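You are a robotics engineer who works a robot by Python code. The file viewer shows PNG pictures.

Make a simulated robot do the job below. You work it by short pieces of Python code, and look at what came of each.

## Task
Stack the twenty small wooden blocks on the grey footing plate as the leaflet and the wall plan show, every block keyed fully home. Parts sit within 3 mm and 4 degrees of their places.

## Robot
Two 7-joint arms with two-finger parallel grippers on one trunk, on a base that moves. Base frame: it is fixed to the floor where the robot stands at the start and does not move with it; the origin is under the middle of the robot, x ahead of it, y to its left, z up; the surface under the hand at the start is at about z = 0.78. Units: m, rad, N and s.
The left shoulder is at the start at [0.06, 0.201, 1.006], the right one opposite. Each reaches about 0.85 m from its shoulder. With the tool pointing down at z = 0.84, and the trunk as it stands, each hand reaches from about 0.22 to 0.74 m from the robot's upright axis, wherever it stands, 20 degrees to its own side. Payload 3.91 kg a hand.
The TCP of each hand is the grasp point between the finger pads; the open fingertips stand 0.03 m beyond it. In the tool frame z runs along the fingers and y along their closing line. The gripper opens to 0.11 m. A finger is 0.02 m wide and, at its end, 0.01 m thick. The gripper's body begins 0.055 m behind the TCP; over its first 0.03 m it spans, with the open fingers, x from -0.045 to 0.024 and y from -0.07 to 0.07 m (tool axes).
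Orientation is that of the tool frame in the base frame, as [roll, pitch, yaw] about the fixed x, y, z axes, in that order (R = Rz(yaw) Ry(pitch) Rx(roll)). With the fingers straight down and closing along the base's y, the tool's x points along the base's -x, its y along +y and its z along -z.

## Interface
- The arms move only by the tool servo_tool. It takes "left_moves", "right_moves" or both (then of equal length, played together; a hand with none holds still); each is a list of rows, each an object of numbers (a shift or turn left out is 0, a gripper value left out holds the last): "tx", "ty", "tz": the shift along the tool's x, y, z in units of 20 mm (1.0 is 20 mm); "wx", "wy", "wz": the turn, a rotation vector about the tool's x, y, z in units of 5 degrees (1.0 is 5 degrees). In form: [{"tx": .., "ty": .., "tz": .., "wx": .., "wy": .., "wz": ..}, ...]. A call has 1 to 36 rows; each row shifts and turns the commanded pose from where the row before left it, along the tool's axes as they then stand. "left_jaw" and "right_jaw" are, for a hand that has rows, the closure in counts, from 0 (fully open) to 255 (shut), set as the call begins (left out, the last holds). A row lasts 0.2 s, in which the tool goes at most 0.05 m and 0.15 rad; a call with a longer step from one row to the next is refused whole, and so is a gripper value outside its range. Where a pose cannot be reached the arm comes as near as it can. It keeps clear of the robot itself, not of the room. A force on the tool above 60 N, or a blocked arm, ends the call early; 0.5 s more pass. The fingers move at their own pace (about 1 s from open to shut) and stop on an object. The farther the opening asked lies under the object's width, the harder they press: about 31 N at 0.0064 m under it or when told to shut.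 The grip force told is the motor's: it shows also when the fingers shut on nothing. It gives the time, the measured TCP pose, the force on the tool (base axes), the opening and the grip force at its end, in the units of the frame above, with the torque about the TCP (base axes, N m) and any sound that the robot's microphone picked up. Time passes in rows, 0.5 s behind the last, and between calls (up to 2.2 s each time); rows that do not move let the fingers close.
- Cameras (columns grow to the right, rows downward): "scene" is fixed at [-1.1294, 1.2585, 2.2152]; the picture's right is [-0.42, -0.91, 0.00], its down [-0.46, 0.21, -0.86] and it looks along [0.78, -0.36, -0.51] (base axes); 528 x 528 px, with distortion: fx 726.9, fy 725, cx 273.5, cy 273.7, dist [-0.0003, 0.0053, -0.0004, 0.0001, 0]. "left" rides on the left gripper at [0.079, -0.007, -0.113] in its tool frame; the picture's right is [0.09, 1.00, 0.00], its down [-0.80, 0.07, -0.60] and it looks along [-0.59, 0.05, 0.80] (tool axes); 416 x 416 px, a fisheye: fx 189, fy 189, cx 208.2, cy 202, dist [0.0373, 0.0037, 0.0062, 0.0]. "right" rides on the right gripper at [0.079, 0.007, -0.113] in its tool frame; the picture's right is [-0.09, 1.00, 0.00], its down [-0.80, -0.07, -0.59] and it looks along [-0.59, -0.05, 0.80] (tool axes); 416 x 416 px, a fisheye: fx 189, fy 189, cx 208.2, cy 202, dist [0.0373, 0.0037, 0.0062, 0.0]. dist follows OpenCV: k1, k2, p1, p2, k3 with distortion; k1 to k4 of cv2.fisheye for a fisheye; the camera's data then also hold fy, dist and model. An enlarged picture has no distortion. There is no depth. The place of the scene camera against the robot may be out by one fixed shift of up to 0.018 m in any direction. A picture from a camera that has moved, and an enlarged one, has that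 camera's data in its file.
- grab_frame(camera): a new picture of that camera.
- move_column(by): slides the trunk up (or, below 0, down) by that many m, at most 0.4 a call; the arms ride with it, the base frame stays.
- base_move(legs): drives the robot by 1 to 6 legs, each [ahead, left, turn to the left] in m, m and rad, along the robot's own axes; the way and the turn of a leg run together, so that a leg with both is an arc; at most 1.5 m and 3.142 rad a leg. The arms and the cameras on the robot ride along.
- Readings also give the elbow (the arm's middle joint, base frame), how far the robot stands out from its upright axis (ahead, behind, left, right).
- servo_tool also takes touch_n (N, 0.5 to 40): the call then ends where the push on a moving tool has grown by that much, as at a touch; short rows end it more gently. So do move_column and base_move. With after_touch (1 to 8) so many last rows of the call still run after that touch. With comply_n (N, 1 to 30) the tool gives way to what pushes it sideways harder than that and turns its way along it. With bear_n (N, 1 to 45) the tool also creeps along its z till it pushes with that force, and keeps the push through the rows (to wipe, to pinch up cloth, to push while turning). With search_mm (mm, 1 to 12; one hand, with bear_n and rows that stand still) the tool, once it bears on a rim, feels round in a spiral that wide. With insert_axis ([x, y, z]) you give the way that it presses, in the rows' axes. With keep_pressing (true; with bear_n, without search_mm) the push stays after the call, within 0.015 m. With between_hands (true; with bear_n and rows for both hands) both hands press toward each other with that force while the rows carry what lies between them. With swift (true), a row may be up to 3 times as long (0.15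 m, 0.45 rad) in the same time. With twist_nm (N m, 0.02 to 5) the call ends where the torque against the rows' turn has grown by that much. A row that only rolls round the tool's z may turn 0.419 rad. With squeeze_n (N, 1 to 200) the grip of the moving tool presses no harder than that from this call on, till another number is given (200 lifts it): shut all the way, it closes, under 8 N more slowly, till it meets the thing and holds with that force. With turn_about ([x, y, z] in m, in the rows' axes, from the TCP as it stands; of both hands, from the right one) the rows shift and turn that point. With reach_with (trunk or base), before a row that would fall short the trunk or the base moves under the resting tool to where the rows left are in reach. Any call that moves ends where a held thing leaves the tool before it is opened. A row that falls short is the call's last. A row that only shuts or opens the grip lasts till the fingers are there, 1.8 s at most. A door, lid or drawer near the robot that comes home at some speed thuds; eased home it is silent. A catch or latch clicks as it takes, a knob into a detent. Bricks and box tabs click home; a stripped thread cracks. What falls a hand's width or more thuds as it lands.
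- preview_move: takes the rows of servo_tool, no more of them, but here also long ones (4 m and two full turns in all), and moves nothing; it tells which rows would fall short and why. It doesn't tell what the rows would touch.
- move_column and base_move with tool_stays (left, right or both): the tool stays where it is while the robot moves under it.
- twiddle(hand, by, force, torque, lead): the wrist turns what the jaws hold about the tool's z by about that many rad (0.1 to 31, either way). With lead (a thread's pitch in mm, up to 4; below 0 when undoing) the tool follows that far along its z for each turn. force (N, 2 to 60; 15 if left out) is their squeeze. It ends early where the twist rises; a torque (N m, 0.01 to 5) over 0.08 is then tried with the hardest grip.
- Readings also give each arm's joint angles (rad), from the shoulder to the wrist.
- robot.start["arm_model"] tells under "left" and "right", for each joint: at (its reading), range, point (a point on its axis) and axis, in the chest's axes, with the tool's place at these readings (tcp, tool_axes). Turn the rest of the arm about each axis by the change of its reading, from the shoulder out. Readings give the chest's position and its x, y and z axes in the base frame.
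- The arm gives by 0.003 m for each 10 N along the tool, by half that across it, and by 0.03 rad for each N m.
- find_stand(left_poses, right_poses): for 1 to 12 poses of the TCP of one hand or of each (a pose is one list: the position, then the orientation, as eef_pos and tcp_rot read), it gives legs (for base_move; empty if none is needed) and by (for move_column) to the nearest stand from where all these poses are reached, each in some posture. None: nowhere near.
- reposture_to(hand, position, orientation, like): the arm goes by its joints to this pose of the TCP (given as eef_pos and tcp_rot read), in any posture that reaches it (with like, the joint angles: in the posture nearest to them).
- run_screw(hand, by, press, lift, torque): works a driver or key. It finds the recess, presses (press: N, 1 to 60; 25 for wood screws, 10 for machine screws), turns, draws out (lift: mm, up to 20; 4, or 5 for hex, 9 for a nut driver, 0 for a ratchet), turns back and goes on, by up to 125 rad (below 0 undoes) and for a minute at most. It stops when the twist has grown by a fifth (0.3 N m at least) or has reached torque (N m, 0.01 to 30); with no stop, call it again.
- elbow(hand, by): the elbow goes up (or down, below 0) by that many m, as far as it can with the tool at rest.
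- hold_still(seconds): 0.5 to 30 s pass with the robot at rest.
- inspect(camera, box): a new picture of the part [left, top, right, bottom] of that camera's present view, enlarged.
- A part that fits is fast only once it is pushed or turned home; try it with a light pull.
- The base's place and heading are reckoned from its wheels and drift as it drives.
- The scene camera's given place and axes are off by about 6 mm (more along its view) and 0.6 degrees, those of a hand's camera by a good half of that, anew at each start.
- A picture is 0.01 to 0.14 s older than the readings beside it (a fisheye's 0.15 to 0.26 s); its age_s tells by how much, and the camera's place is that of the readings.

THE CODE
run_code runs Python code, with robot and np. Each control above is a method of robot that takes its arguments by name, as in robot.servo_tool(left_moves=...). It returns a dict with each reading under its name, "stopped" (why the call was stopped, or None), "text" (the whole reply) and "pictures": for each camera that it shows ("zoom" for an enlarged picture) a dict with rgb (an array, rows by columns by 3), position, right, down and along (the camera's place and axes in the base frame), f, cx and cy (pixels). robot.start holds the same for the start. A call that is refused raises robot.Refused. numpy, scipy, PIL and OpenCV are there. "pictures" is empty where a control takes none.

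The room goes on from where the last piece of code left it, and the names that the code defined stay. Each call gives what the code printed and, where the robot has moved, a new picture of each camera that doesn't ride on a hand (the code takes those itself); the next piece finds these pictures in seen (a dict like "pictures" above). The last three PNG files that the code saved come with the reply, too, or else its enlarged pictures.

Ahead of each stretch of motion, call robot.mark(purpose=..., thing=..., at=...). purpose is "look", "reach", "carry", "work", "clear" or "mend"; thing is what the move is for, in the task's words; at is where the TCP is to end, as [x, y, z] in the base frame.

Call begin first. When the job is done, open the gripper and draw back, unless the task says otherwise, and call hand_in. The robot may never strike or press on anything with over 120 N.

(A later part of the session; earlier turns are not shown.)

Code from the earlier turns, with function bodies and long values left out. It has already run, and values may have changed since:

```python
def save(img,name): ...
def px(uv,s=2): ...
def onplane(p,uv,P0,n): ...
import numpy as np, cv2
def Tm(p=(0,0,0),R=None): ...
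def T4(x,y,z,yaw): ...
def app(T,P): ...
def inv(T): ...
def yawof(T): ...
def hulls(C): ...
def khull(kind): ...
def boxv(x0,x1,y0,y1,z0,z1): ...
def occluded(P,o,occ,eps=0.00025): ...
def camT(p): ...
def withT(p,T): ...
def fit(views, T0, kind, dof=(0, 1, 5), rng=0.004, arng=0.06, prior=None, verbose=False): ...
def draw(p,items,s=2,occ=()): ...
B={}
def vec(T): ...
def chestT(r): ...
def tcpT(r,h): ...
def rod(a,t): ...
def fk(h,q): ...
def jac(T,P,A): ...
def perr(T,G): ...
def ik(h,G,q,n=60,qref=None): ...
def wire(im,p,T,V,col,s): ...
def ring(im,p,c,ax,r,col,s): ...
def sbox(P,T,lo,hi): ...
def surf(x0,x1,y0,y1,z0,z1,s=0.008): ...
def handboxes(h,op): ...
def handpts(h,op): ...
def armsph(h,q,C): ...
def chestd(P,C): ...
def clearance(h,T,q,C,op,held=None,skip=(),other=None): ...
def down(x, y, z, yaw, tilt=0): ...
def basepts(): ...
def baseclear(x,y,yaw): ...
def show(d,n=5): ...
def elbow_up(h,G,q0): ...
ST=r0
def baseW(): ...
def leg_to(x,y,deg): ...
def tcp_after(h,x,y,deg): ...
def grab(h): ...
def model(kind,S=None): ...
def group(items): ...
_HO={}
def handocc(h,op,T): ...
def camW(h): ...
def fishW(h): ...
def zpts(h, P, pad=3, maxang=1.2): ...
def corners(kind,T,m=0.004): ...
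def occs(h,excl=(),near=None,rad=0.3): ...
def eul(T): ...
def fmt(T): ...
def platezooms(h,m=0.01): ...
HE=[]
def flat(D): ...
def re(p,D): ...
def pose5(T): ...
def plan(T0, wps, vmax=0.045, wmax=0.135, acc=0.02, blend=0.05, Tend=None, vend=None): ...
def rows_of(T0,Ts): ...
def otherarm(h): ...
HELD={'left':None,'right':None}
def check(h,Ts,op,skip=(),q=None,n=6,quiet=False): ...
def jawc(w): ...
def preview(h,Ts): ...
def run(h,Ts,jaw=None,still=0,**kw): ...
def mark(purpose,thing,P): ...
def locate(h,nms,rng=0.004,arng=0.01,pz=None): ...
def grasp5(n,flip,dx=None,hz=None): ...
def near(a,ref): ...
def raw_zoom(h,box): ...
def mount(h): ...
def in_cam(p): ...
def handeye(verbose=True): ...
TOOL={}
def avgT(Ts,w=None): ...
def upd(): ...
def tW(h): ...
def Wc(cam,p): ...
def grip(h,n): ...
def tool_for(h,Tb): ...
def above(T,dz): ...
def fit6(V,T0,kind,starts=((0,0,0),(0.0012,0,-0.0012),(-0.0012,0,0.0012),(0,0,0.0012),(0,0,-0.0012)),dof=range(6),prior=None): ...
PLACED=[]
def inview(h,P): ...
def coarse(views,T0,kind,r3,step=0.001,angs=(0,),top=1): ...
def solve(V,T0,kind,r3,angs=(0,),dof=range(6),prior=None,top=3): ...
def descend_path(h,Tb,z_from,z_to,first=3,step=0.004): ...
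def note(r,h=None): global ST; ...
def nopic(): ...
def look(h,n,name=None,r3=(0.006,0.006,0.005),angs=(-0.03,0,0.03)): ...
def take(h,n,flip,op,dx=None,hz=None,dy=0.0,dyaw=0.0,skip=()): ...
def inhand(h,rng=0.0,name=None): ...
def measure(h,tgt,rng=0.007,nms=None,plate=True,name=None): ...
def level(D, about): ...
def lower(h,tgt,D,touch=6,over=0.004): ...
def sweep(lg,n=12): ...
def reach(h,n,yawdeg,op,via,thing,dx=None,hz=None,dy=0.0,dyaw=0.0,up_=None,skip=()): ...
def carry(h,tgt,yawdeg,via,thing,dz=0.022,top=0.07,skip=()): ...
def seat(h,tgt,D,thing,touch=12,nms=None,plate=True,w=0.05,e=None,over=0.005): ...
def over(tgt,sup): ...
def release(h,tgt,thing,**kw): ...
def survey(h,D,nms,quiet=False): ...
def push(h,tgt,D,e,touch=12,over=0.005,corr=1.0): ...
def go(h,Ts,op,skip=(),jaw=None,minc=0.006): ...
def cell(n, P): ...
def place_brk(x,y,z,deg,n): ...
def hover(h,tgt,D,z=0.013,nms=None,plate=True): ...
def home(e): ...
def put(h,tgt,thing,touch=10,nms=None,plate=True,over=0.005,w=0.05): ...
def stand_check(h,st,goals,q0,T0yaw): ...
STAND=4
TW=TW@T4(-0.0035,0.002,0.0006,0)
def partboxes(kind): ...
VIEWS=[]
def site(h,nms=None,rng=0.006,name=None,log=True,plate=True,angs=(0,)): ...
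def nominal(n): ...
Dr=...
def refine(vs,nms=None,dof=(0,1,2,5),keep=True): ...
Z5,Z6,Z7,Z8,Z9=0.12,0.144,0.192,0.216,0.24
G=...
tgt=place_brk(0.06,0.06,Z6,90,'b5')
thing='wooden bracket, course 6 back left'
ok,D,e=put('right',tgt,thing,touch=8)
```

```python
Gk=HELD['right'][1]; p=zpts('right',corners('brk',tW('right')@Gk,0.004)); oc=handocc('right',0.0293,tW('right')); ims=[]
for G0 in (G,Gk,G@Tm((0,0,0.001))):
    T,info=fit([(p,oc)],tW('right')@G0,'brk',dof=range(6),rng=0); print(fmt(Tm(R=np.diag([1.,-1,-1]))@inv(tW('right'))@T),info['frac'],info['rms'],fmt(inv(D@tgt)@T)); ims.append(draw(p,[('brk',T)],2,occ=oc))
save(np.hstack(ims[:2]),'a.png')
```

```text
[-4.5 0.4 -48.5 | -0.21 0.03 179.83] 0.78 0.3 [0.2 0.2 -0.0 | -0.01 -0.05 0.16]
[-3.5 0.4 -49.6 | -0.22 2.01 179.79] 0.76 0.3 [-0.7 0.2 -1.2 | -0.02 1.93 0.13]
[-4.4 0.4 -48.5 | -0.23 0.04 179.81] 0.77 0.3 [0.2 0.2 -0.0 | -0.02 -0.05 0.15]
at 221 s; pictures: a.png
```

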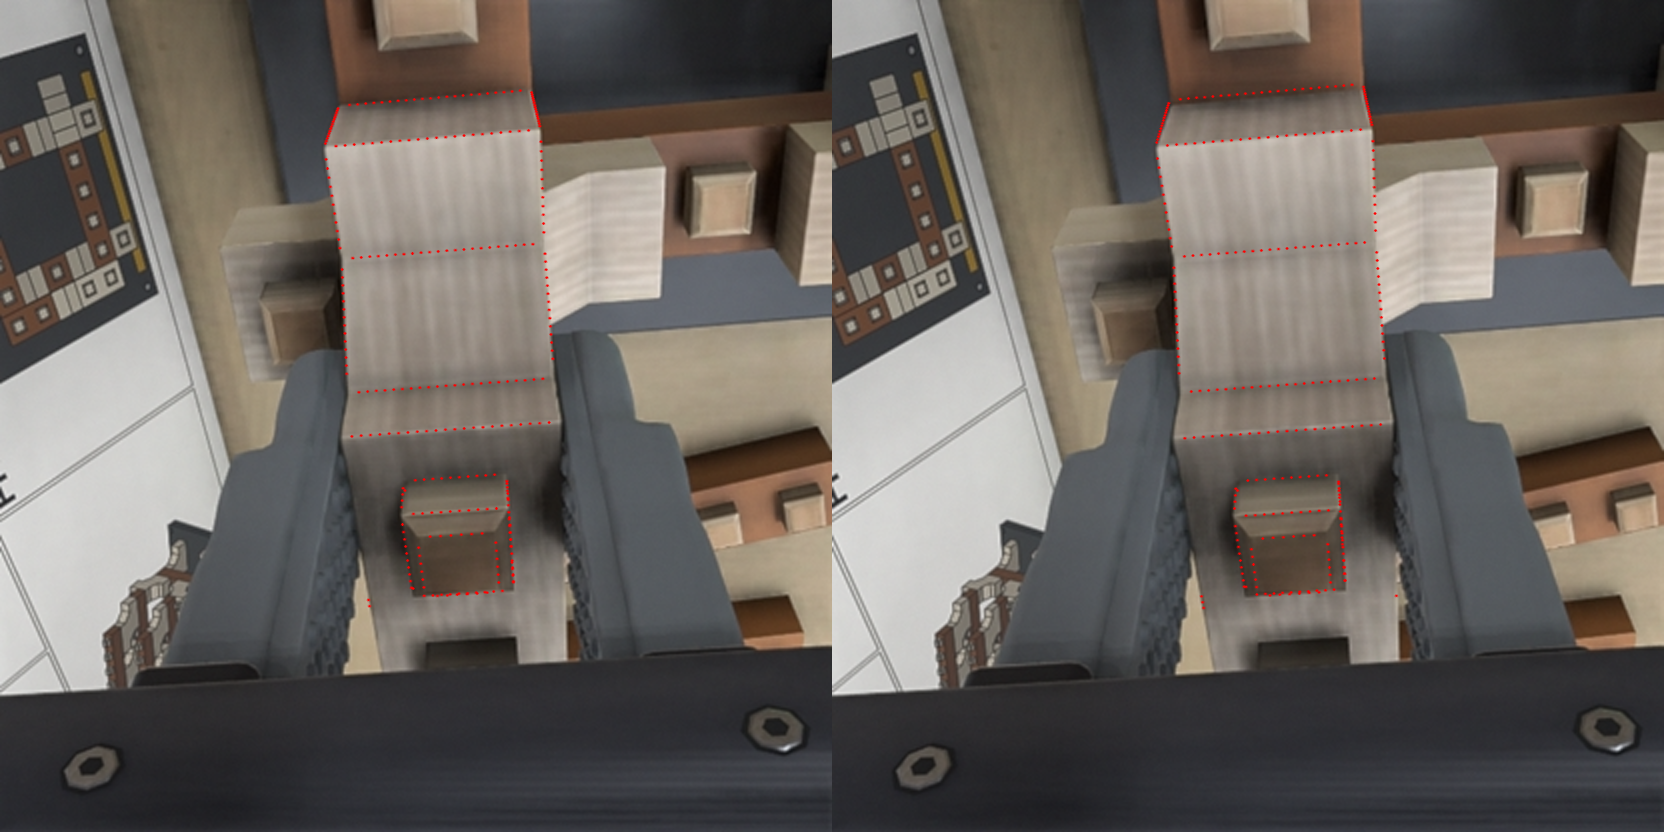

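```python
pt=withT(p,inv(tW('right'))@camT(p)); print('body edge',onplane(pt,px([(200,688),(430,674),(700,657)]),[0.02,0,0],np.array([1.,0,0])))
zb_=float(onplane(pt,px([(430,674)]),[0.02,0,0],np.array([1.,0,0]))[0,2])
_HO.clear()
def handocc(h,op,T):
    k=round(op,3)
    if k not in _HO:
        o=op/2; C=[boxv(-0.03,0.021,-0.058,0.058,-0.1,zb_+0.002),boxv(-0.03,0.028,-0.06,0.06,-0.12,-0.08)]
        for s in(1,-1): C+=[boxv(-0.012,0.012,s*(o-0.0012),s*(o+0.013),-0.06,0.032),boxv(-0.013,0.013,s*(o-0.0012),s*(o+0.021),-0.08,0.008)]
        _HO[k]=hulls(C)
    return [(T,_HO[k])]
def fit6(V,T0,kind,starts=((0,0,0),(0.0012,0,-0.0012),(-0.0012,0,0.0012),(0,0,0.0012),(0,0,-0.0012)),dof=range(6),prior=None):
    best=None
    for k,s_ in enumerate(starts):
        T,info=fit(V,T0@Tm(s_),kind,dof=dof,rng=0,prior=prior)
        sc_=info['frac']-info['rms']*0.3-0.04*np.degrees(np.linalg.norm(vec(inv(T0)@T)[3:]))+(0.02 if k==0 else 0)
        if best is None or sc_>best[2]: best=(T,info,sc_)
        if k==0 and info['frac']>0.84: break
    return best[:2]
HELD['right']=('k2',G); inhand('right'); e=release('right',tgt,thing)
refine(VIEWS[-2:],['b5','b3','k9','k3','k12','k7'])
G=reach('right','k4',-57,0.05,[(None,None,0.3,0.0,0.04),(-0.02,-0.15,0.29,0.5,0.08)],'wooden bracket for course 6',hz=0.018)
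tgt=place_brk(-0.06,0.06,Z6,90,'b3'); print(fmt(tgt)); thing='wooden bracket, course 6 front left'
carry('right',tgt,-90,[(None,None,0.2,0.1,0.08),(-0.08,-0.13,0.265,0.7,0.06)],thing,top=0.045,dz=0.019)
ok,D,e=put('right',tgt,thing,touch=8)
```

```text
body edge [[ 0.02   -0.0195 -0.054 ]
 [ 0.02   -0.0004 -0.054 ]
 [ 0.02    0.0215 -0.0539]]
in hand k2 [-4.5 0.3 -48.4 | -0.19 -0.06 179.87] {'n': 303, 'rms': 0.26, 'frac': 0.78} [0.2 0.3 0.3 6.7 6.1 5.4]
t=221.6 [] W=[0.0594 0.0585 0.1917] yaw=-90.1 F=[ 0.8  0.2 -0.4] M=[-0.02  0.01  0.  ] w=0.0499 g=0
site [-0.8 2.2 0.0 | -0.06 0.04 0.06] {'n': 17293, 'rms': 0.42, 'frac': 0.7} 15
SEATED k2 [0.0 0.5 0.0 | 0.01 -0.21 0.19] {'n': 368, 'rms': 0.23, 'frac': 0.83}
b5 [0.1 0.3 -0.2 | 0.00 0.00 -0.13] 2956 0.78 
b3 [0.5 0.3 -0.2 | 0.00 0.00 -0.28] 8048 0.78 
k9 [-0.3 0.4 -0.4 | 0.00 0.00 0.01] 1741 0.92 
k3 [-0.3 0.2 -0.8 | 0.00 0.00 -0.22] 2835 0.81 
k12 [0.4 0.0 -0.5 | 0.00 0.00 -0.14] 1216 0.81 
k7 [0.2 0.3 -0.9 | 0.00 0.00 -0.25] 2758 0.84 
check rows=17 ikerr=0.0000 lim=0.31 q=[ 0.35  0.51 -0.4   2.33 -0.6   0.14 -2.04] :: tip-/k2 10, cam/fins 22, tip+/k4 25, tip-/b5 27, tip-/k4 31, tip-/k12 45
t=226.4 [] W=[-0.1097 -0.3477  0.0851] yaw=-56.8 F=[-0.1 -0.6 -0.2] M=[-0.   -0.01 -0.02] w=0.0499 g=0
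   off by [-1.8 1.4 -3.1 | 0.12 -0.31 0.07] q [ 0.36  0.52 -0.4   2.33 -0.64  0.12 -1.99] chest z 1.142
k4 map [-110.1 -345.7 -17.8 | 0.00 0.00 123.14] seen [-112.5 -343.4 -19.3 | 0.00 0.00 123.24] {'n': 508, 'rms': 0.38, 'frac': 0.78}
check rows=4 ikerr=0.0000 lim=0.34 q=[ 0.34  0.77 -0.47  2.27 -0.64 -0.07 -1.96] :: tip+/k4 10, tip-/k4 10, tip+/table 18, cam/fins 21, tip-/b4 37
t=227.7 [] W=[-0.1092 -0.3469  0.0295] yaw=-56.8 F=[-0.3 -0.   0.1] M=[0.01 0.01 0.02] w=0.0499 g=0
   off by [-1.3 2.1 -0.7 | 0.16 -0.26 0.00] q [ 0.34  0.77 -0.48  2.28 -0.64 -0.09 -1.95] chest z 1.142
t=228.6 [] W=[-0.1099 -0.3459  0.0307] yaw=-56.9 F=[-0.5  0.5  1. ] M=[-0.03 -0.01  0.  ] w=0.0291 g=31
in hand k4 [-3.1 0.4 -48.0 | -0.14 -0.20 179.94] {'n': 302, 'rms': 0.26, 'frac': 0.79} [0.2 0.3 0.4 6.8 5.8 4.9]
[-59.2 60.3 143.6 | 0.00 0.00 89.72]
check rows=16 ikerr=0.0000 lim=0.30 q=[-0.55  0.77  0.1   1.78 -0.47  0.88 -0.37] :: held/b3 8, cam/fins 25, held/k7 33, tip-/b4 49, held/b4 58
t=232.9 [] W=[-0.0581  0.0567  0.2089] yaw=-90.1 F=[-0.5 -0.4  0. ] M=[-0.03 -0.03 -0.02] w=0.0291 g=31
   off by [1.4 -0.7 -1.7 | -0.08 0.24 0.12] q [-0.59  0.76  0.04  1.78 -0.42  0.86 -0.42] chest z 1.143
in hand k4 [-3.0 0.3 -48.2 | -0.09 0.31 179.83] {'n': 314, 'rms': 0.27, 'frac': 0.81} [0.1 0.3 0.4 6.2 6.1 5. ]
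site [-1.3 0.3 0.2 | -0.10 0.19 -0.11] {'n': 18179, 'rms': 0.42, 'frac': 0.77} 17
against its place [-1.6 -1.8 16.8 | 0.10 0.49 0.12]
t=233.8 [] W=[-0.0594  0.0583  0.2053] yaw=-90.6 F=[ 0.8  0.7 -2.2] M=[ 0.    0.01 -0.01] w=0.0291 g=32
   off by [0.5 0.4 0.1 | 0.14 0.10 -0.41] q [-0.59  0.76  0.04  1.79 -0.41  0.84 -0.41] chest z 1.143
in hand k4 [-3.0 0.3 -48.1 | -0.09 0.06 179.85] {'n': 311, 'rms': 0.21, 'frac': 0.79} [0.2 0.3 0.4 5.9 6.2 4.9]
site [-1.3 1.3 -0.4 | -0.14 0.11 -0.12] {'n': 17784, 'rms': 0.39, 'frac': 0.76} 17
against its place [-0.5 -0.8 14.0 | 0.17 -0.42 -0.38]
t=236.1 ['stopped in row 9 (right hand): the force on the tool changed by as much as was asked; the commanded pose now l'] W=[-0.061   0.0607  0.1926] yaw=-90.1 F=[-0.1 -0.5 -0.5] M=[-0.03 -0.01 -0.01] w=0.0291 g=31
   off by [-0.6 1.6 6.3 | 0.01 -0.17 0.17] q [-0.6   0.79  0.03  1.8  -0.43  0.8  -0.4 ] chest z 1.143
in hand k4 [-3.3 0.4 -48.0 | -0.21 -0.56 179.81] {'n': 297, 'rms': 0.23, 'frac': 0.79} [0.2 0.3 0.3 6.5 6.9 5.4]
site [-1.2 2.8 0.7 | -0.10 0.04 -0.08] {'n': 17942, 'rms': 0.44, 'frac': 0.73} 17
against its place [0.5 0.4 0.4 | -0.21 -0.59 0.09]
t=236.8 [] W=[-0.0616  0.0596  0.1927] yaw=-90.1 F=[-0.4  0.2  0.3] M=[0.01 0.01 0.01] w=0.0501 g=0
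site [-1.8 1.1 1.4 | -0.11 0.10 -0.18] {'n': 18006, 'rms': 0.45, 'frac': 0.72} 17
SEATED k4 [0.3 0.8 0.1 | -0.14 0.16 0.08] {'n': 378, 'rms': 0.24, 'frac': 0.79}
at 237 s; pictures: scene, a.png
```

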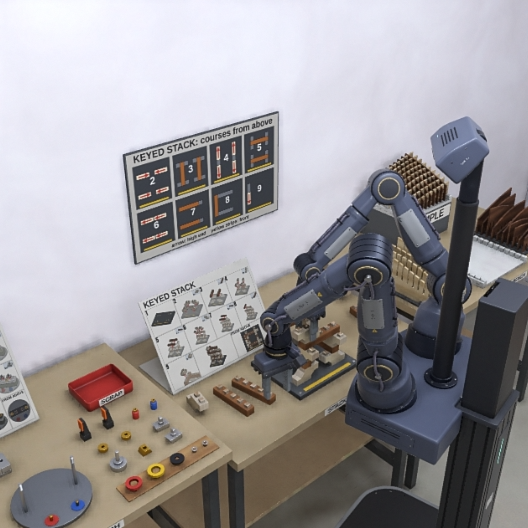

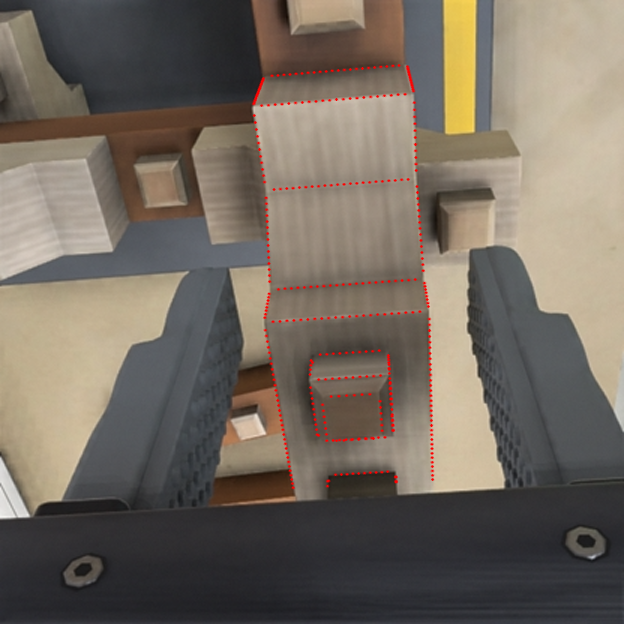

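```python
Tk=tW('right'); TW=TW@T4(-0.0015,0.0013,0.0003,0); TOOL['right']=TW@Tk
G=reach('right','k6',-169,0.048,[(None,None,0.3,0.0,0.04),(0.07,-0.16,0.29,0.55,0.08)],'wooden bracket for course 6',hz=0.018)
tgt=place_brk(0.06,-0.03,Z6,90,'b5'); print(fmt(tgt)); thing='wooden bracket, course 6 back right'
carry('right',tgt,-270,[(None,-0.365,0.2,0.1,0.08),(0.11,-0.16,0.265,0.75,0.06)],thing,top=0.045,dz=0.019)
ok,D,e=put('right',tgt,thing,touch=8)
```

```text
check rows=18 ikerr=0.0000 lim=0.87 q=[ 0.33  1.06 -0.3   0.98 -0.07  0.97 -0.41] :: tip-/k4 10, tip+/k6 24, tip-/b3 27, tip-/k6 31, body/fins 37, tip-/rbench 39, tip+/k7 46
t=241.5 [] W=[ 0.2215 -0.3791  0.0887] yaw=-168.8 F=[-0.5  0.2  0. ] M=[0.01 0.01 0.03] w=0.0482 g=0
   off by [2.3 -0.2 0.5 | 0.37 0.04 0.04] q [ 0.34  1.04 -0.27  0.98 -0.09  0.97 -0.41] chest z 1.142
k6 map [215.3 -379.7 -17.8 | 0.00 0.00 -168.80] seen [217.9 -379.9 -18.3 | 0.00 0.00 -169.16] {'n': 442, 'rms': 0.21, 'frac': 0.83}
check rows=4 ikerr=0.0000 lim=0.89 q=[ 0.38  1.16 -0.27  0.93 -0.08  0.9  -0.4 ] :: tip-/k6 9, tip+/k6 9, tip+/table 18, tip-/table 24, fin-/rbench 30, tip-/rbench 36
t=242.7 [] W=[ 0.2209 -0.3779  0.0296] yaw=-169.4 F=[ 0.7 -0.1  0.8] M=[ 0.03  0.01 -0.02] w=0.0482 g=0
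   off by [1.6 1.0 -0.6 | 0.07 -0.04 -0.23] q [ 0.38  1.17 -0.27  0.93 -0.08  0.9  -0.4 ] chest z 1.142
t=243.9 [] W=[ 0.2216 -0.3785  0.0296] yaw=-169.4 F=[-0.3 -0.   0. ] M=[0.05 0.02 0.03] w=0.0289 g=31
in hand k6 [4.4 0.2 -48.2 | -0.08 0.09 -0.10] {'n': 367, 'rms': 0.27, 'frac': 0.84} [0.2 0.4 0.3 7.2 3.7 3. ]
[60.1 -29.7 143.5 | 0.00 0.00 89.87]
check rows=18 ikerr=0.0000 lim=0.90 q=[-0.76  0.86 -0.68  1.62  0.21  0.89  1.89] :: held/b5 8, held/k2 19, held/k9 32, body/fins 40, fin-/rbench 40, tip-/rbench 49
t=248.7 [] W=[ 0.0596 -0.0352  0.2107] yaw=90.3 F=[0.2 0.2 0.1] M=[-0.01  0.01 -0.03] w=0.0289 g=31
   off by [-0.7 -1.0 0.0 | -0.09 0.05 0.38] q [-0.76  0.86 -0.7   1.63  0.22  0.89  1.87] chest z 1.142
in hand k6 [4.7 0.2 -48.0 | -0.06 -0.10 0.03] {'n': 383, 'rms': 0.21, 'frac': 0.88} [0.2 0.2 0.2 5.2 2.7 2.3]
site [0.7 -4.2 0.4 | 0.07 -0.05 -0.05] {'n': 17860, 'rms': 0.41, 'frac': 0.77} 16
against its place [3.6 1.3 18.7 | 0.12 -0.03 0.55]
t=249.6 [] W=[ 0.0609 -0.0397  0.205 ] yaw=89.8 F=[-0.3  0.1 -0.9] M=[0.02 0.   0.02] w=0.0289 g=31
   off by [0.2 -1.0 0.1 | -0.07 0.09 -0.04] q [-0.75  0.87 -0.7   1.63  0.22  0.88  1.87] chest z 1.142
in hand k6 [4.6 0.2 -48.0 | -0.06 -0.06 0.02] {'n': 385, 'rms': 0.22, 'frac': 0.9} [0.2 0.2 0.2 5.1 2.8 2.3]
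site [0.3 -3.2 -0.2 | 0.05 -0.11 -0.06] {'n': 17933, 'rms': 0.4, 'frac': 0.75} 16
against its place [-2.1 -0.6 13.6 | 0.16 0.08 -0.02]
Traceback (most recent call last):
  File "code74", line 6, in <module>
    ok,D,e=put('right',tgt,thing,touch=8)
           ~~~^^^^^^^^^^^^^^^^^^^^^^^^^^^
  File "code62", line 7, in put
    assert np.abs(e[:2,3]).max()<0.002
           ^^^^^^^^^^^^^^^^^^^^^^^^^^^
AssertionError
at 250 s; pictures: scene, 1328_zoom.png, 1329_zoom.png, 1330_zoom.png
```

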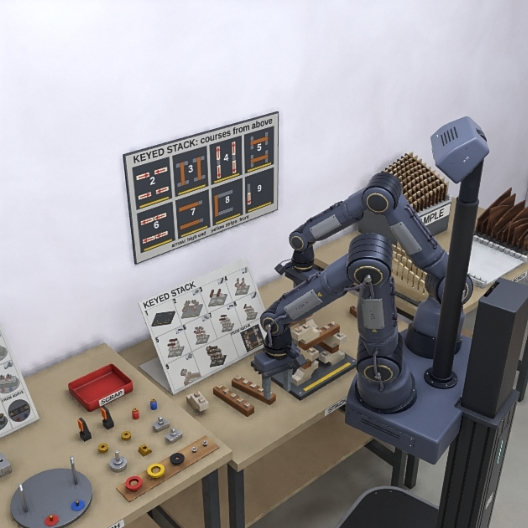

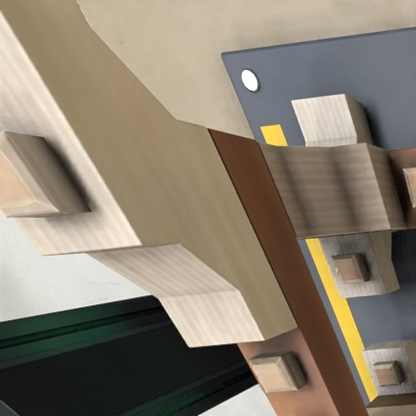

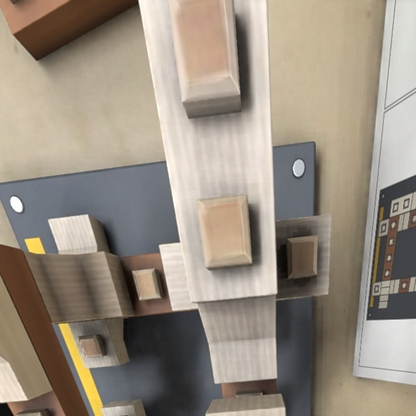

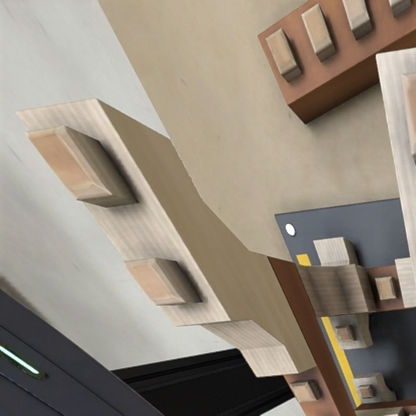

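```python
def put(h,tgt,thing,touch=10,nms=None,plate=True,over=0.005,w=0.05):
    D,e=measure(h,tgt,nms=nms,plate=plate)
    assert np.abs(e[:2,3]).max()<0.008 and 0.012<e[2,3]<0.032
    if np.abs(e[:2,3]).max()>0.001 or e[2,3]>0.02: D,e=hover(h,tgt,D,nms=nms,plate=plate)
    assert np.abs(e[:2,3]).max()<0.003
    return seat(h,tgt,D,thing,e=e,touch=touch,nms=nms,plate=plate,over=over,w=w)
D,e=measure('right',tgt)
ok,D,e=seat('right',tgt,D,thing,e=e,touch=8)
```

```text
in hand k6 [4.6 0.2 -48.0 | -0.06 -0.07 0.02] {'n': 385, 'rms': 0.22, 'frac': 0.9} [0.2 0.2 0.2 5.2 2.8 2.3]
site [0.3 -3.2 -0.2 | 0.05 -0.11 -0.06] {'n': 17942, 'rms': 0.4, 'frac': 0.75} 16
against its place [-2.0 -0.6 13.6 | 0.16 0.08 -0.03]
t=251.3 ['stopped in row 6 (right hand): the force on the tool changed by as much as was asked; the commanded pose now l'] W=[ 0.0602 -0.0359  0.1994] yaw=89.8 F=[ 0.2 -0.6 -0.9] M=[-0.03  0.03  0.  ] w=0.0289 g=31
   off by [0.0 1.8 12.9 | -0.20 0.26 -0.00] q [-0.75  0.88 -0.69  1.63  0.23  0.87  1.87] chest z 1.142
in hand k6 [4.6 0.2 -48.0 | -0.03 -0.08 0.02] {'n': 386, 'rms': 0.22, 'frac': 0.91} [0.2 0.2 0.2 5.1 2.8 2.3]
site [0.1 -2.2 0.1 | -0.05 -0.08 -0.05] {'n': 17879, 'rms': 0.41, 'frac': 0.75} 16
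against its place [0.3 0.1 7.6 | 0.25 0.10 -0.02]
NOT HOME
at 251 s; pictures: scene, a.png
```

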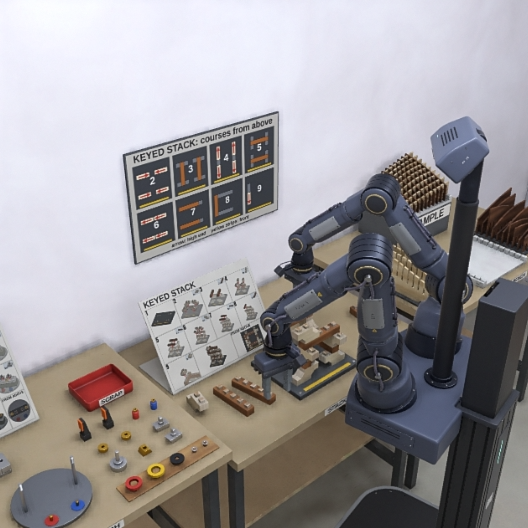

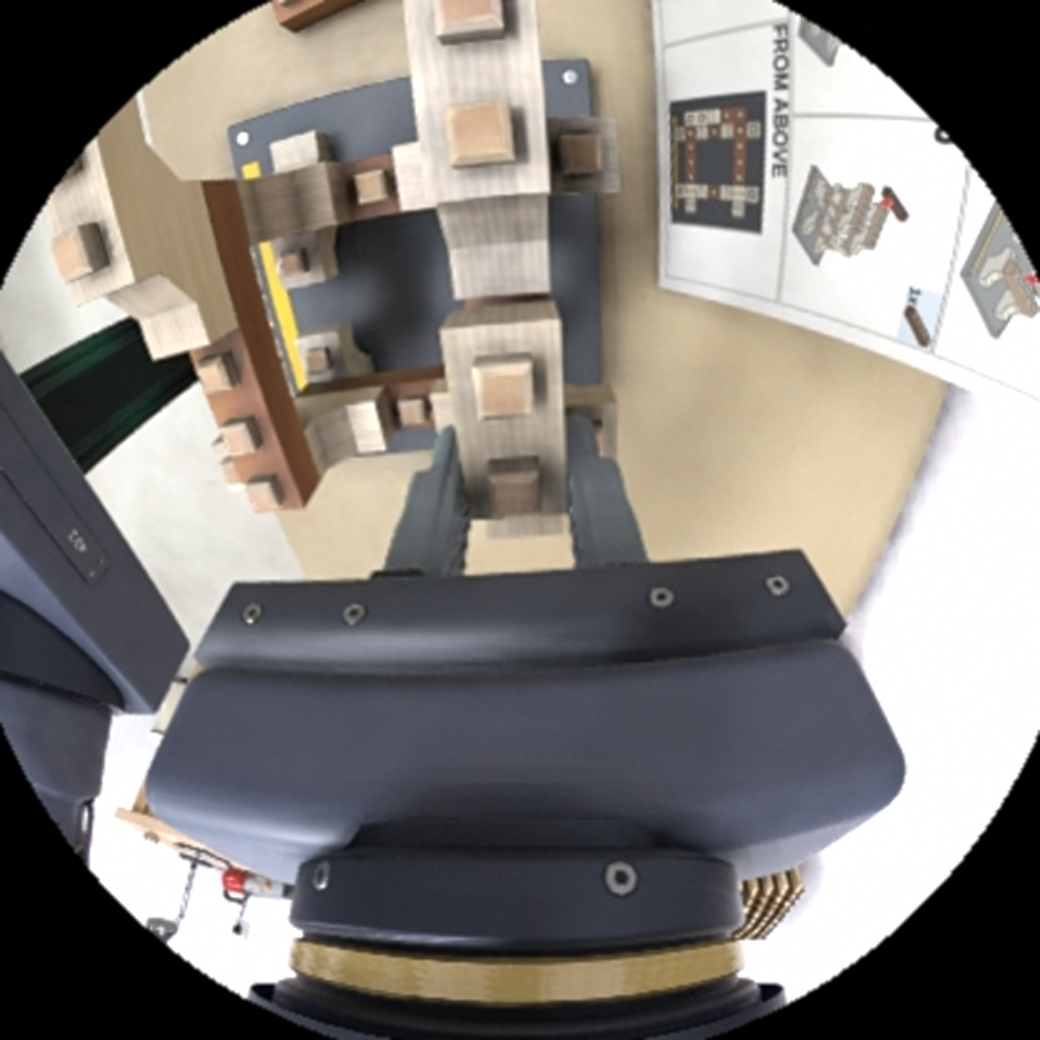

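```python
refine(VIEWS[-1:],['b5','k2','b3','k4'],keep=False)
mark('work','press the wooden bracket home',tool_for('right',tgt)[:3,3])
ok,D,e=seat('right',tgt,D,thing,e=e,touch=10)
```

```text
k2 [0.3 0.3 -0.3 | 0.00 0.00 -0.41] 1339 0.86 
b3 [0.1 0.3 -0.6 | 0.00 0.00 -0.15] 2718 0.76 
k4 [-0.2 0.7 -0.5 | 0.00 0.00 -0.02] 1400 0.84 
t=253.3 ['stopped in row 7 (right hand): the force on the tool changed by as much as was asked; the commanded pose now l'] W=[ 0.0592 -0.0375  0.1921] yaw=89.8 F=[ 1.  -0.2 -0.8] M=[ 0.   -0.05  0.02] w=0.0289 g=31
   off by [-0.9 -1.2 5.3 | 0.25 -0.03 -0.03] q [-0.74  0.89 -0.68  1.65  0.24  0.84  1.86] chest z 1.142
in hand k6 [4.6 0.2 -48.0 | -0.04 -0.11 0.02] {'n': 382, 'rms': 0.22, 'frac': 0.89} [0.2 0.2 0.2 5.2 2.7 2.3]
site [-0.6 -3.2 0.3 | 0.03 -0.07 -0.08] {'n': 17437, 'rms': 0.41, 'frac': 0.75} 16
against its place [0.3 0.1 0.1 | -0.06 -0.21 0.01]
t=254.3 [] W=[ 0.0591 -0.0374  0.1906] yaw=89.8 F=[-0.  -0.1  0. ] M=[-0.    0.02 -0.01] w=0.0500 g=0
site [-0.5 -3.3 -0.3 | 0.04 -0.05 -0.05] {'n': 17148, 'rms': 0.4, 'frac': 0.76} 16
SEATED k6 [0.2 0.6 -0.1 | 0.04 -0.10 0.06] {'n': 418, 'rms': 0.21, 'frac': 0.86}
at 254 s; pictures: scene, a.png
```

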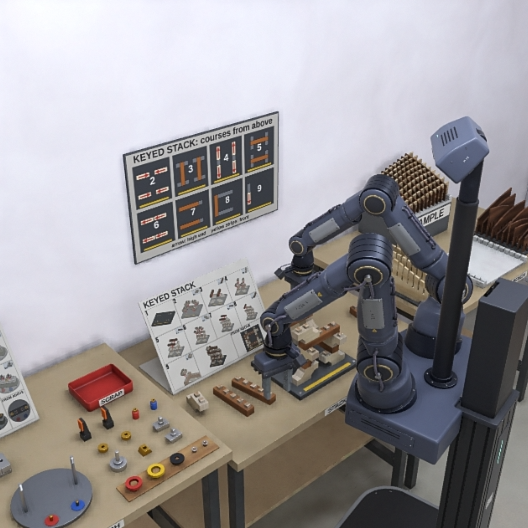

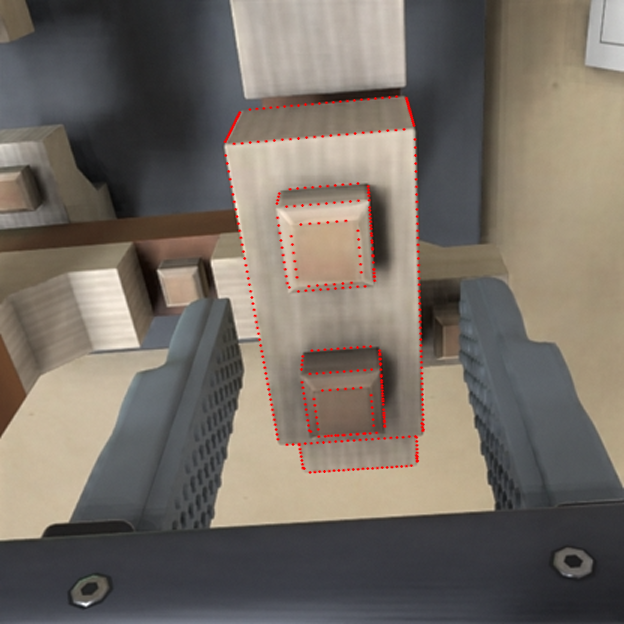

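```python
G=reach('right','k5',-182,0.046,[(None,None,0.3,0.0,0.04),(0.05,-0.2,0.28,0.6,0.08)],'wooden bracket for course 6',hz=0.02)
tgt=place_brk(-0.06,-0.03,Z6,90,'b3'); print(fmt(tgt)); thing='wooden bracket, course 6 front right'
carry('right',tgt,-270,[(None,-0.38,0.2,0.05,0.08),(-0.03,-0.17,0.265,0.7,0.06)],thing,top=0.045,dz=0.019)
ok,D,e=put('right',tgt,thing,touch=8)
```

```text
check rows=18 ikerr=0.0000 lim=0.80 q=[ 0.3   0.7  -0.42  1.78 -0.05  0.5  -0.32] :: tip-/k6 10, tip-/k5 24, body/fins 26, tip+/b5 27, tip-/rbench 29, tip+/k2 42, tip+/b4 44
t=259.0 [] W=[ 0.0412 -0.3957  0.0891] yaw=177.9 F=[ 0.3 -0.8 -0.7] M=[-0.02 -0.02  0.  ] w=0.0459 g=0
   off by [-0.6 -3.6 0.9 | 0.19 -0.05 0.01] q [ 0.32  0.69 -0.4   1.78 -0.06  0.5  -0.31] chest z 1.144
k5 map [37.8 -391.9 -17.8 | 0.00 0.00 177.94] seen [39.3 -392.1 -17.9 | 0.00 0.00 178.13] {'n': 459, 'rms': 0.3, 'frac': 0.76}
check rows=4 ikerr=0.0000 lim=0.87 q=[ 0.38  0.84 -0.37  1.74 -0.04  0.39 -0.32] :: tip+/b4 7, tip+/k5 7, tip-/k5 8, fin-/rbench 18, tip+/table 20, tip-/rbench 23
t=260.2 [] W=[ 0.0436 -0.3928  0.0317] yaw=177.9 F=[-0.4  0.2  0. ] M=[ 0.03  0.01 -0.03] w=0.0459 g=0
   off by [1.9 -0.7 -0.6 | 0.22 -0.03 -0.19] q [ 0.38  0.84 -0.36  1.73 -0.04  0.4  -0.32] chest z 1.144
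t=261.3 [] W=[ 0.0438 -0.3926  0.0317] yaw=177.9 F=[-0.6 -0.6  0. ] M=[-0.01  0.03  0.  ] w=0.0287 g=31
in hand k5 [3.6 0.3 -49.8 | 0.18 0.02 -0.01] {'n': 385, 'rms': 0.3, 'frac': 0.86} [0.2 0.3 0.2 6.3 2.9 2.5]
[-59.7 -29.7 143.6 | 0.00 0.00 89.72]
check rows=18 ikerr=0.0000 lim=0.59 q=[-1.01  0.69 -0.68  2.01  0.14  0.71  2.09] :: held/b3 8, tip+/b4 16, held/k4 19, body/fins 26, fin-/rbench 27, held/b4 27, held/k3 33
t=266.0 [] W=[-0.0606 -0.0332  0.2102] yaw=89.9 F=[ 0.7  0.4 -1.3] M=[0.01 0.01 0.01] w=0.0287 g=31
   off by [-1.1 0.0 -2.3 | -0.20 -0.17 0.16] q [-1.02  0.7  -0.69  2.02  0.15  0.7   2.09] chest z 1.142
in hand k5 [3.8 0.7 -49.6 | 0.58 -0.12 -0.12] {'n': 383, 'rms': 0.22, 'frac': 0.89} [0.2 0.3 0.2 6.5 3.  2.7]
site [0.8 -4.8 0.3 | 0.03 0.05 -0.09] {'n': 16724, 'rms': 0.42, 'frac': 0.76} 17
against its place [4.8 2.3 16.7 | 0.19 0.09 0.15]
t=266.9 [] W=[-0.0584 -0.0366  0.2067] yaw=89.9 F=[ 0.4  0.5 -0.8] M=[ 0.04 -0.03  0.  ] w=0.0287 g=31
   off by [0.1 1.5 0.2 | -0.09 0.12 0.16] q [-1.    0.7  -0.69  2.02  0.15  0.69  2.07] chest z 1.142
in hand k5 [3.7 0.7 -49.7 | 0.55 -0.11 -0.12] {'n': 382, 'rms': 0.23, 'frac': 0.87} [0.2 0.3 0.2 6.9 3.1 2.8]
site [0.4 -3.0 0.1 | 0.05 -0.01 -0.08] {'n': 17941, 'rms': 0.44, 'frac': 0.73} 17
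against its place [-0.4 -0.6 13.4 | 0.15 0.13 0.16]
t=269.1 ['stopped in row 8 (right hand): the force on the tool changed by as much as was asked; the commanded pose now l'] W=[-0.0596 -0.0365  0.1928] yaw=89.4 F=[-0.4 -0.2 -0.3] M=[-0.02  0.01 -0.02] w=0.0287 g=31
   off by [-0.5 -0.2 4.4 | 0.07 -0.22 -0.39] q [-0.98  0.72 -0.67  2.04  0.17  0.64  2.07] chest z 1.142
in hand k5 [3.8 0.7 -49.6 | 0.59 -0.13 -0.11] {'n': 383, 'rms': 0.26, 'frac': 0.83} [0.2 0.3 0.2 6.6 3.2 2.8]
site [0.7 -3.6 -0.3 | -0.04 -0.12 -0.15] {'n': 17156, 'rms': 0.45, 'frac': 0.72} 17
against its place [0.3 0.3 -0.0 | -0.08 -0.18 -0.31]
t=269.7 [] W=[-0.0597 -0.0367  0.1925] yaw=89.4 F=[-0.5 -0.   0. ] M=[0.02 0.   0.03] w=0.0500 g=0
site [0.3 -4.0 -0.9 | -0.07 -0.09 -0.13] {'n': 18516, 'rms': 0.42, 'frac': 0.75} 16
SEATED k5 [0.2 0.2 -0.1 | 0.11 -0.12 -0.24] {'n': 424, 'rms': 0.28, 'frac': 0.86}
at 270 s; pictures: scene, a.png
```

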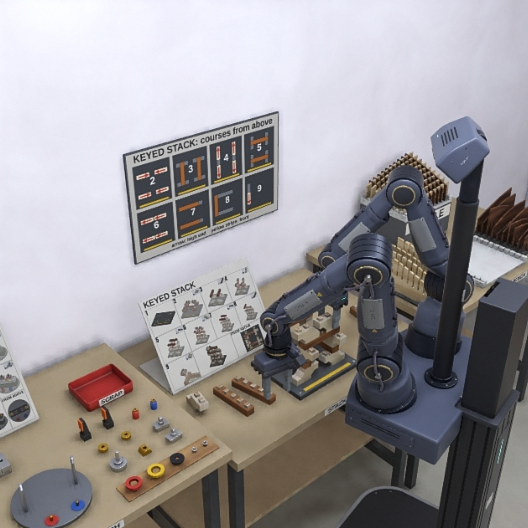

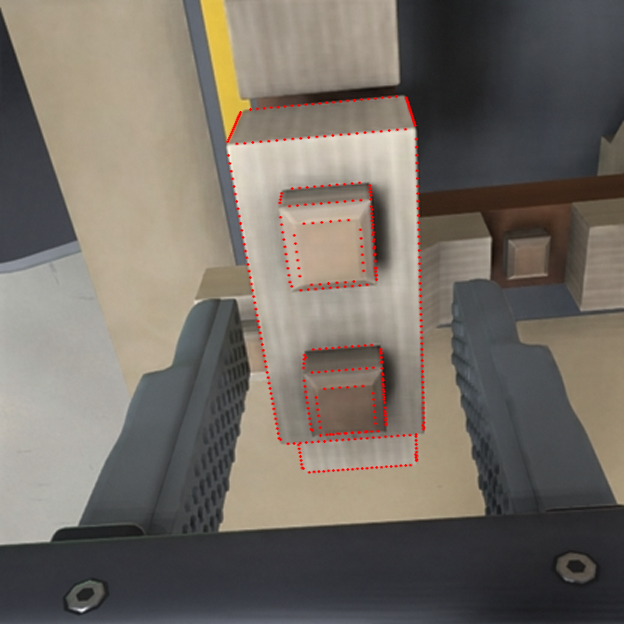

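```python
Tk=tW('right'); upd(); Dl=site('left',rng=0.008); refine(VIEWS[-6:],['b5','b3','k2','k6','k4','k5','k3','k7','k9','k12'])
Dr=site('right',rng=0.007,log=False); TOOL['right']=TW@Tm((inv(Dr)@tW('right'))[:3,3],tW('right')[:3,:3])
G=reach('right','b4',-190,0.048,[(None,None,0.3,0.0,0.04),(-0.01,-0.2,0.28,0.6,0.08)],'wooden beam for course 7',hz=0.005)
tgt=over(T4(0.06,0.03,Z7,np.pi/2),[('k2',0),('k2',1),('k6',0),('k6',1)]); print(fmt(tgt)); thing='wooden beam, course 7 back'
carry('right',tgt,-90,[(None,None,0.24,0.15,0.08),(0.06,-0.17,0.305,0.85,0.06)],thing,top=0.045,dz=0.019)
D,e=measure('right',tgt,name='a.png')
```

```text
site [-0.1 -0.6 0.9 | -0.08 0.39 -0.04] {'n': 12433, 'rms': 0.31, 'frac': 0.78} 10
b5 [0.1 0.3 -0.3 | 0.00 0.00 -0.39] 7239 0.8 
b3 [0.2 0.3 -0.4 | 0.00 0.00 -0.14] 5026 0.7 
k2 [0.4 0.4 -0.4 | 0.00 0.00 -0.59] 7478 0.82 
k6 [-0.2 0.3 -0.8 | 0.00 0.00 -0.20] 5665 0.81 
k4 [-0.1 0.6 -0.4 | 0.00 0.00 0.04] 7130 0.82 
k5 [-0.1 0.5 -0.3 | 0.00 0.00 -1.08] 732 0.67 (not used)
k3 [0.0 0.2 -0.4 | 0.00 0.00 -0.17] 4630 0.81 
k7 [0.6 0.2 -0.3 | 0.00 0.00 -0.18] 6410 0.73 
k9 [-0.4 0.6 -0.0 | 0.00 0.00 -0.01] 5039 0.85 
k12 [0.5 0.1 0.0 | 0.00 0.00 -0.02] 7729 0.96 
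site [0.2 -4.0 -0.9 | -0.06 -0.06 -0.12] {'n': 19034, 'rms': 0.36, 'frac': 0.79} 18
check rows=17 ikerr=0.0000 lim=0.63 q=[ 0.18  0.78 -0.43  1.84 -0.03  0.41 -0.06] :: tip-/k5 10, tip+/b4 24, tip-/b3 28, tip-/b4 31, tip-/k4 42, tip-/k3 47, tip+/table 52
t=273.8 [] W=[ 0.0401 -0.3391  0.0631] yaw=169.8 F=[ 0.1 -0.4 -0.2] M=[-0.01 -0.01  0.02] w=0.0480 g=0
   off by [-0.2 -3.6 -1.1 | -0.15 0.05 0.09] q [ 0.19  0.78 -0.42  1.84 -0.06  0.4  -0.04] chest z 1.143
b4 map [40.3 -335.5 -17.8 | 0.00 0.00 -10.28] seen [41.1 -337.4 -18.2 | 0.00 0.00 -10.28] {'n': 924, 'rms': 0.32, 'frac': 0.81}
check rows=4 ikerr=0.0000 lim=0.82 q=[ 0.25  0.91 -0.38  1.79 -0.04  0.32 -0.04] :: tip+/table 5, tip+/b4 9
t=274.8 [] W=[ 0.0425 -0.3372  0.0181] yaw=169.8 F=[ 0.1 -0.3 -0.6] M=[ 0.    0.   -0.03] w=0.0480 g=0
   off by [2.2 -1.8 0.9 | -0.17 0.05 0.07] q [ 0.25  0.9  -0.39  1.79 -0.04  0.32 -0.04] chest z 1.143
t=276.2 [] W=[ 0.0427 -0.338   0.0181] yaw=169.9 F=[-0.4  0.5  3.1] M=[0.02 0.13 0.  ] w=0.0290 g=31
in hand b4 [-0.0 0.3 -36.1 | -0.10 0.14 179.93] {'n': 643, 'rms': 0.29, 'frac': 0.8} [0.1 0.2 0.2 6.3 3.5 0.9]
[60.2 30.3 191.2 | 0.00 0.00 89.57]
check rows=21 ikerr=0.0000 lim=0.80 q=[-0.43  0.81  0.    1.44 -0.36  1.07 -0.72] :: held/k2 8, held/k6 8, held/b5 56
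t=280.8 [] W=[0.06   0.0314 0.246 ] yaw=-90.3 F=[-0.2 -0.8 -1.2] M=[0.01 0.02 0.02] w=0.0290 g=32
   off by [0.1 1.2 -0.3 | 0.15 -0.03 0.05] q [-0.44  0.8  -0.    1.45 -0.36  1.07 -0.72] chest z 1.142
in hand b4 [-0.1 0.1 -36.2 | 0.25 0.06 179.92] {'n': 643, 'rms': 0.29, 'frac': 0.78} [0.1 0.2 0.2 6.4 3.6 0.9]
site [0.5 -0.3 -1.3 | -0.14 -0.06 -0.08] {'n': 18587, 'rms': 0.41, 'frac': 0.75} 18
against its place [1.2 0.4 19.9 | 0.38 -0.36 0.12]
at 281 s; pictures: scene, a.png
```

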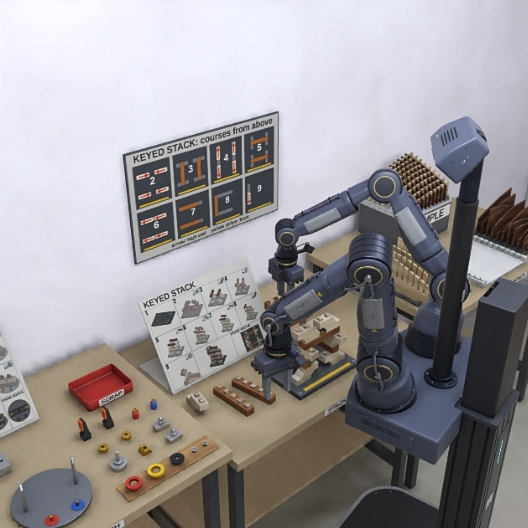

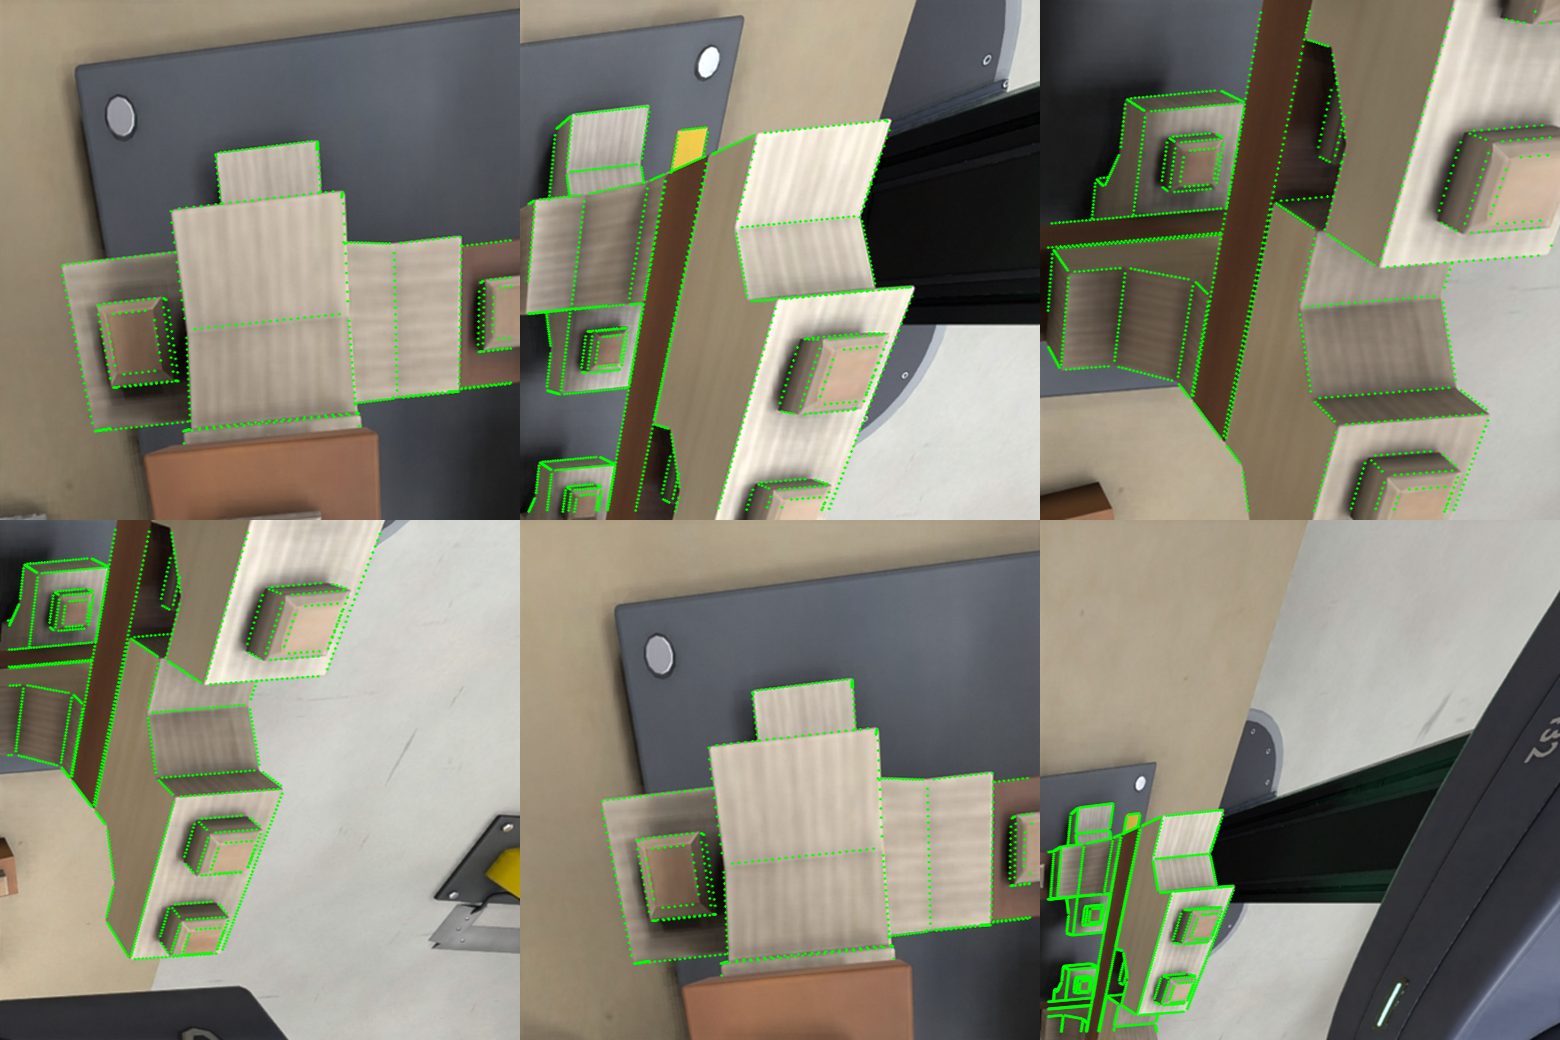

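```python
D,e=hover('right',tgt,D,z=0.0125)
assert np.abs(e[:2,3]).max()<0.003
ok,D,e=seat('right',tgt,D,thing,e=e,touch=6,over=0.004)
```

```text
t=281.7 [] W=[0.06   0.0307 0.2402] yaw=-90.3 F=[ 0.5 -0.1 -0.7] M=[ 0.02 -0.05  0.01] w=0.0290 g=31
   off by [-0.2 0.3 1.6 | -0.10 0.11 0.13] q [-0.44  0.81 -0.01  1.46 -0.37  1.05 -0.71] chest z 1.142
in hand b4 [-0.1 0.1 -36.2 | 0.28 -0.01 179.90] {'n': 645, 'rms': 0.28, 'frac': 0.8} [0.1 0.2 0.2 6.3 3.8 0.8]
site [0.8 0.5 0.8 | -0.15 -0.07 -0.10] {'n': 18964, 'rms': 0.43, 'frac': 0.74} 18
against its place [-0.6 0.5 12.0 | 0.14 0.02 0.13]
t=283.8 ['stopped in row 8 (right hand): the force on the tool changed by as much as was asked; the commanded pose now l'] W=[0.0607 0.0311 0.2281] yaw=-90.3 F=[-0.4  0.4 -0.1] M=[-0.   -0.01  0.02] w=0.0290 g=31
   off by [0.2 -0.0 3.9 | 0.02 0.26 0.11] q [-0.43  0.83 -0.01  1.47 -0.37  1.02 -0.71] chest z 1.142
in hand b4 [-0.1 0.1 -36.1 | 0.34 0.07 179.91] {'n': 644, 'rms': 0.26, 'frac': 0.84} [0.1 0.2 0.2 6.2 3.1 0.8]
site [-0.2 -0.3 0.2 | -0.17 0.10 -0.05] {'n': 20825, 'rms': 0.43, 'frac': 0.73} 19
against its place [0.6 -0.5 0.7 | 0.16 0.04 0.07]
t=284.8 [] W=[0.0604 0.0318 0.2274] yaw=-90.3 F=[ 0.8 -0.1 -0.5] M=[0.03 0.01 0.02] w=0.0500 g=0
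site [-0.3 0.2 0.3 | -0.14 0.02 -0.07] {'n': 21231, 'rms': 0.43, 'frac': 0.74} 20
SEATED b4 [0.6 -0.4 0.6 | 0.16 -0.23 0.10] {'n': 723, 'rms': 0.22, 'frac': 0.87}
at 285 s; pictures: scene, a.png
```

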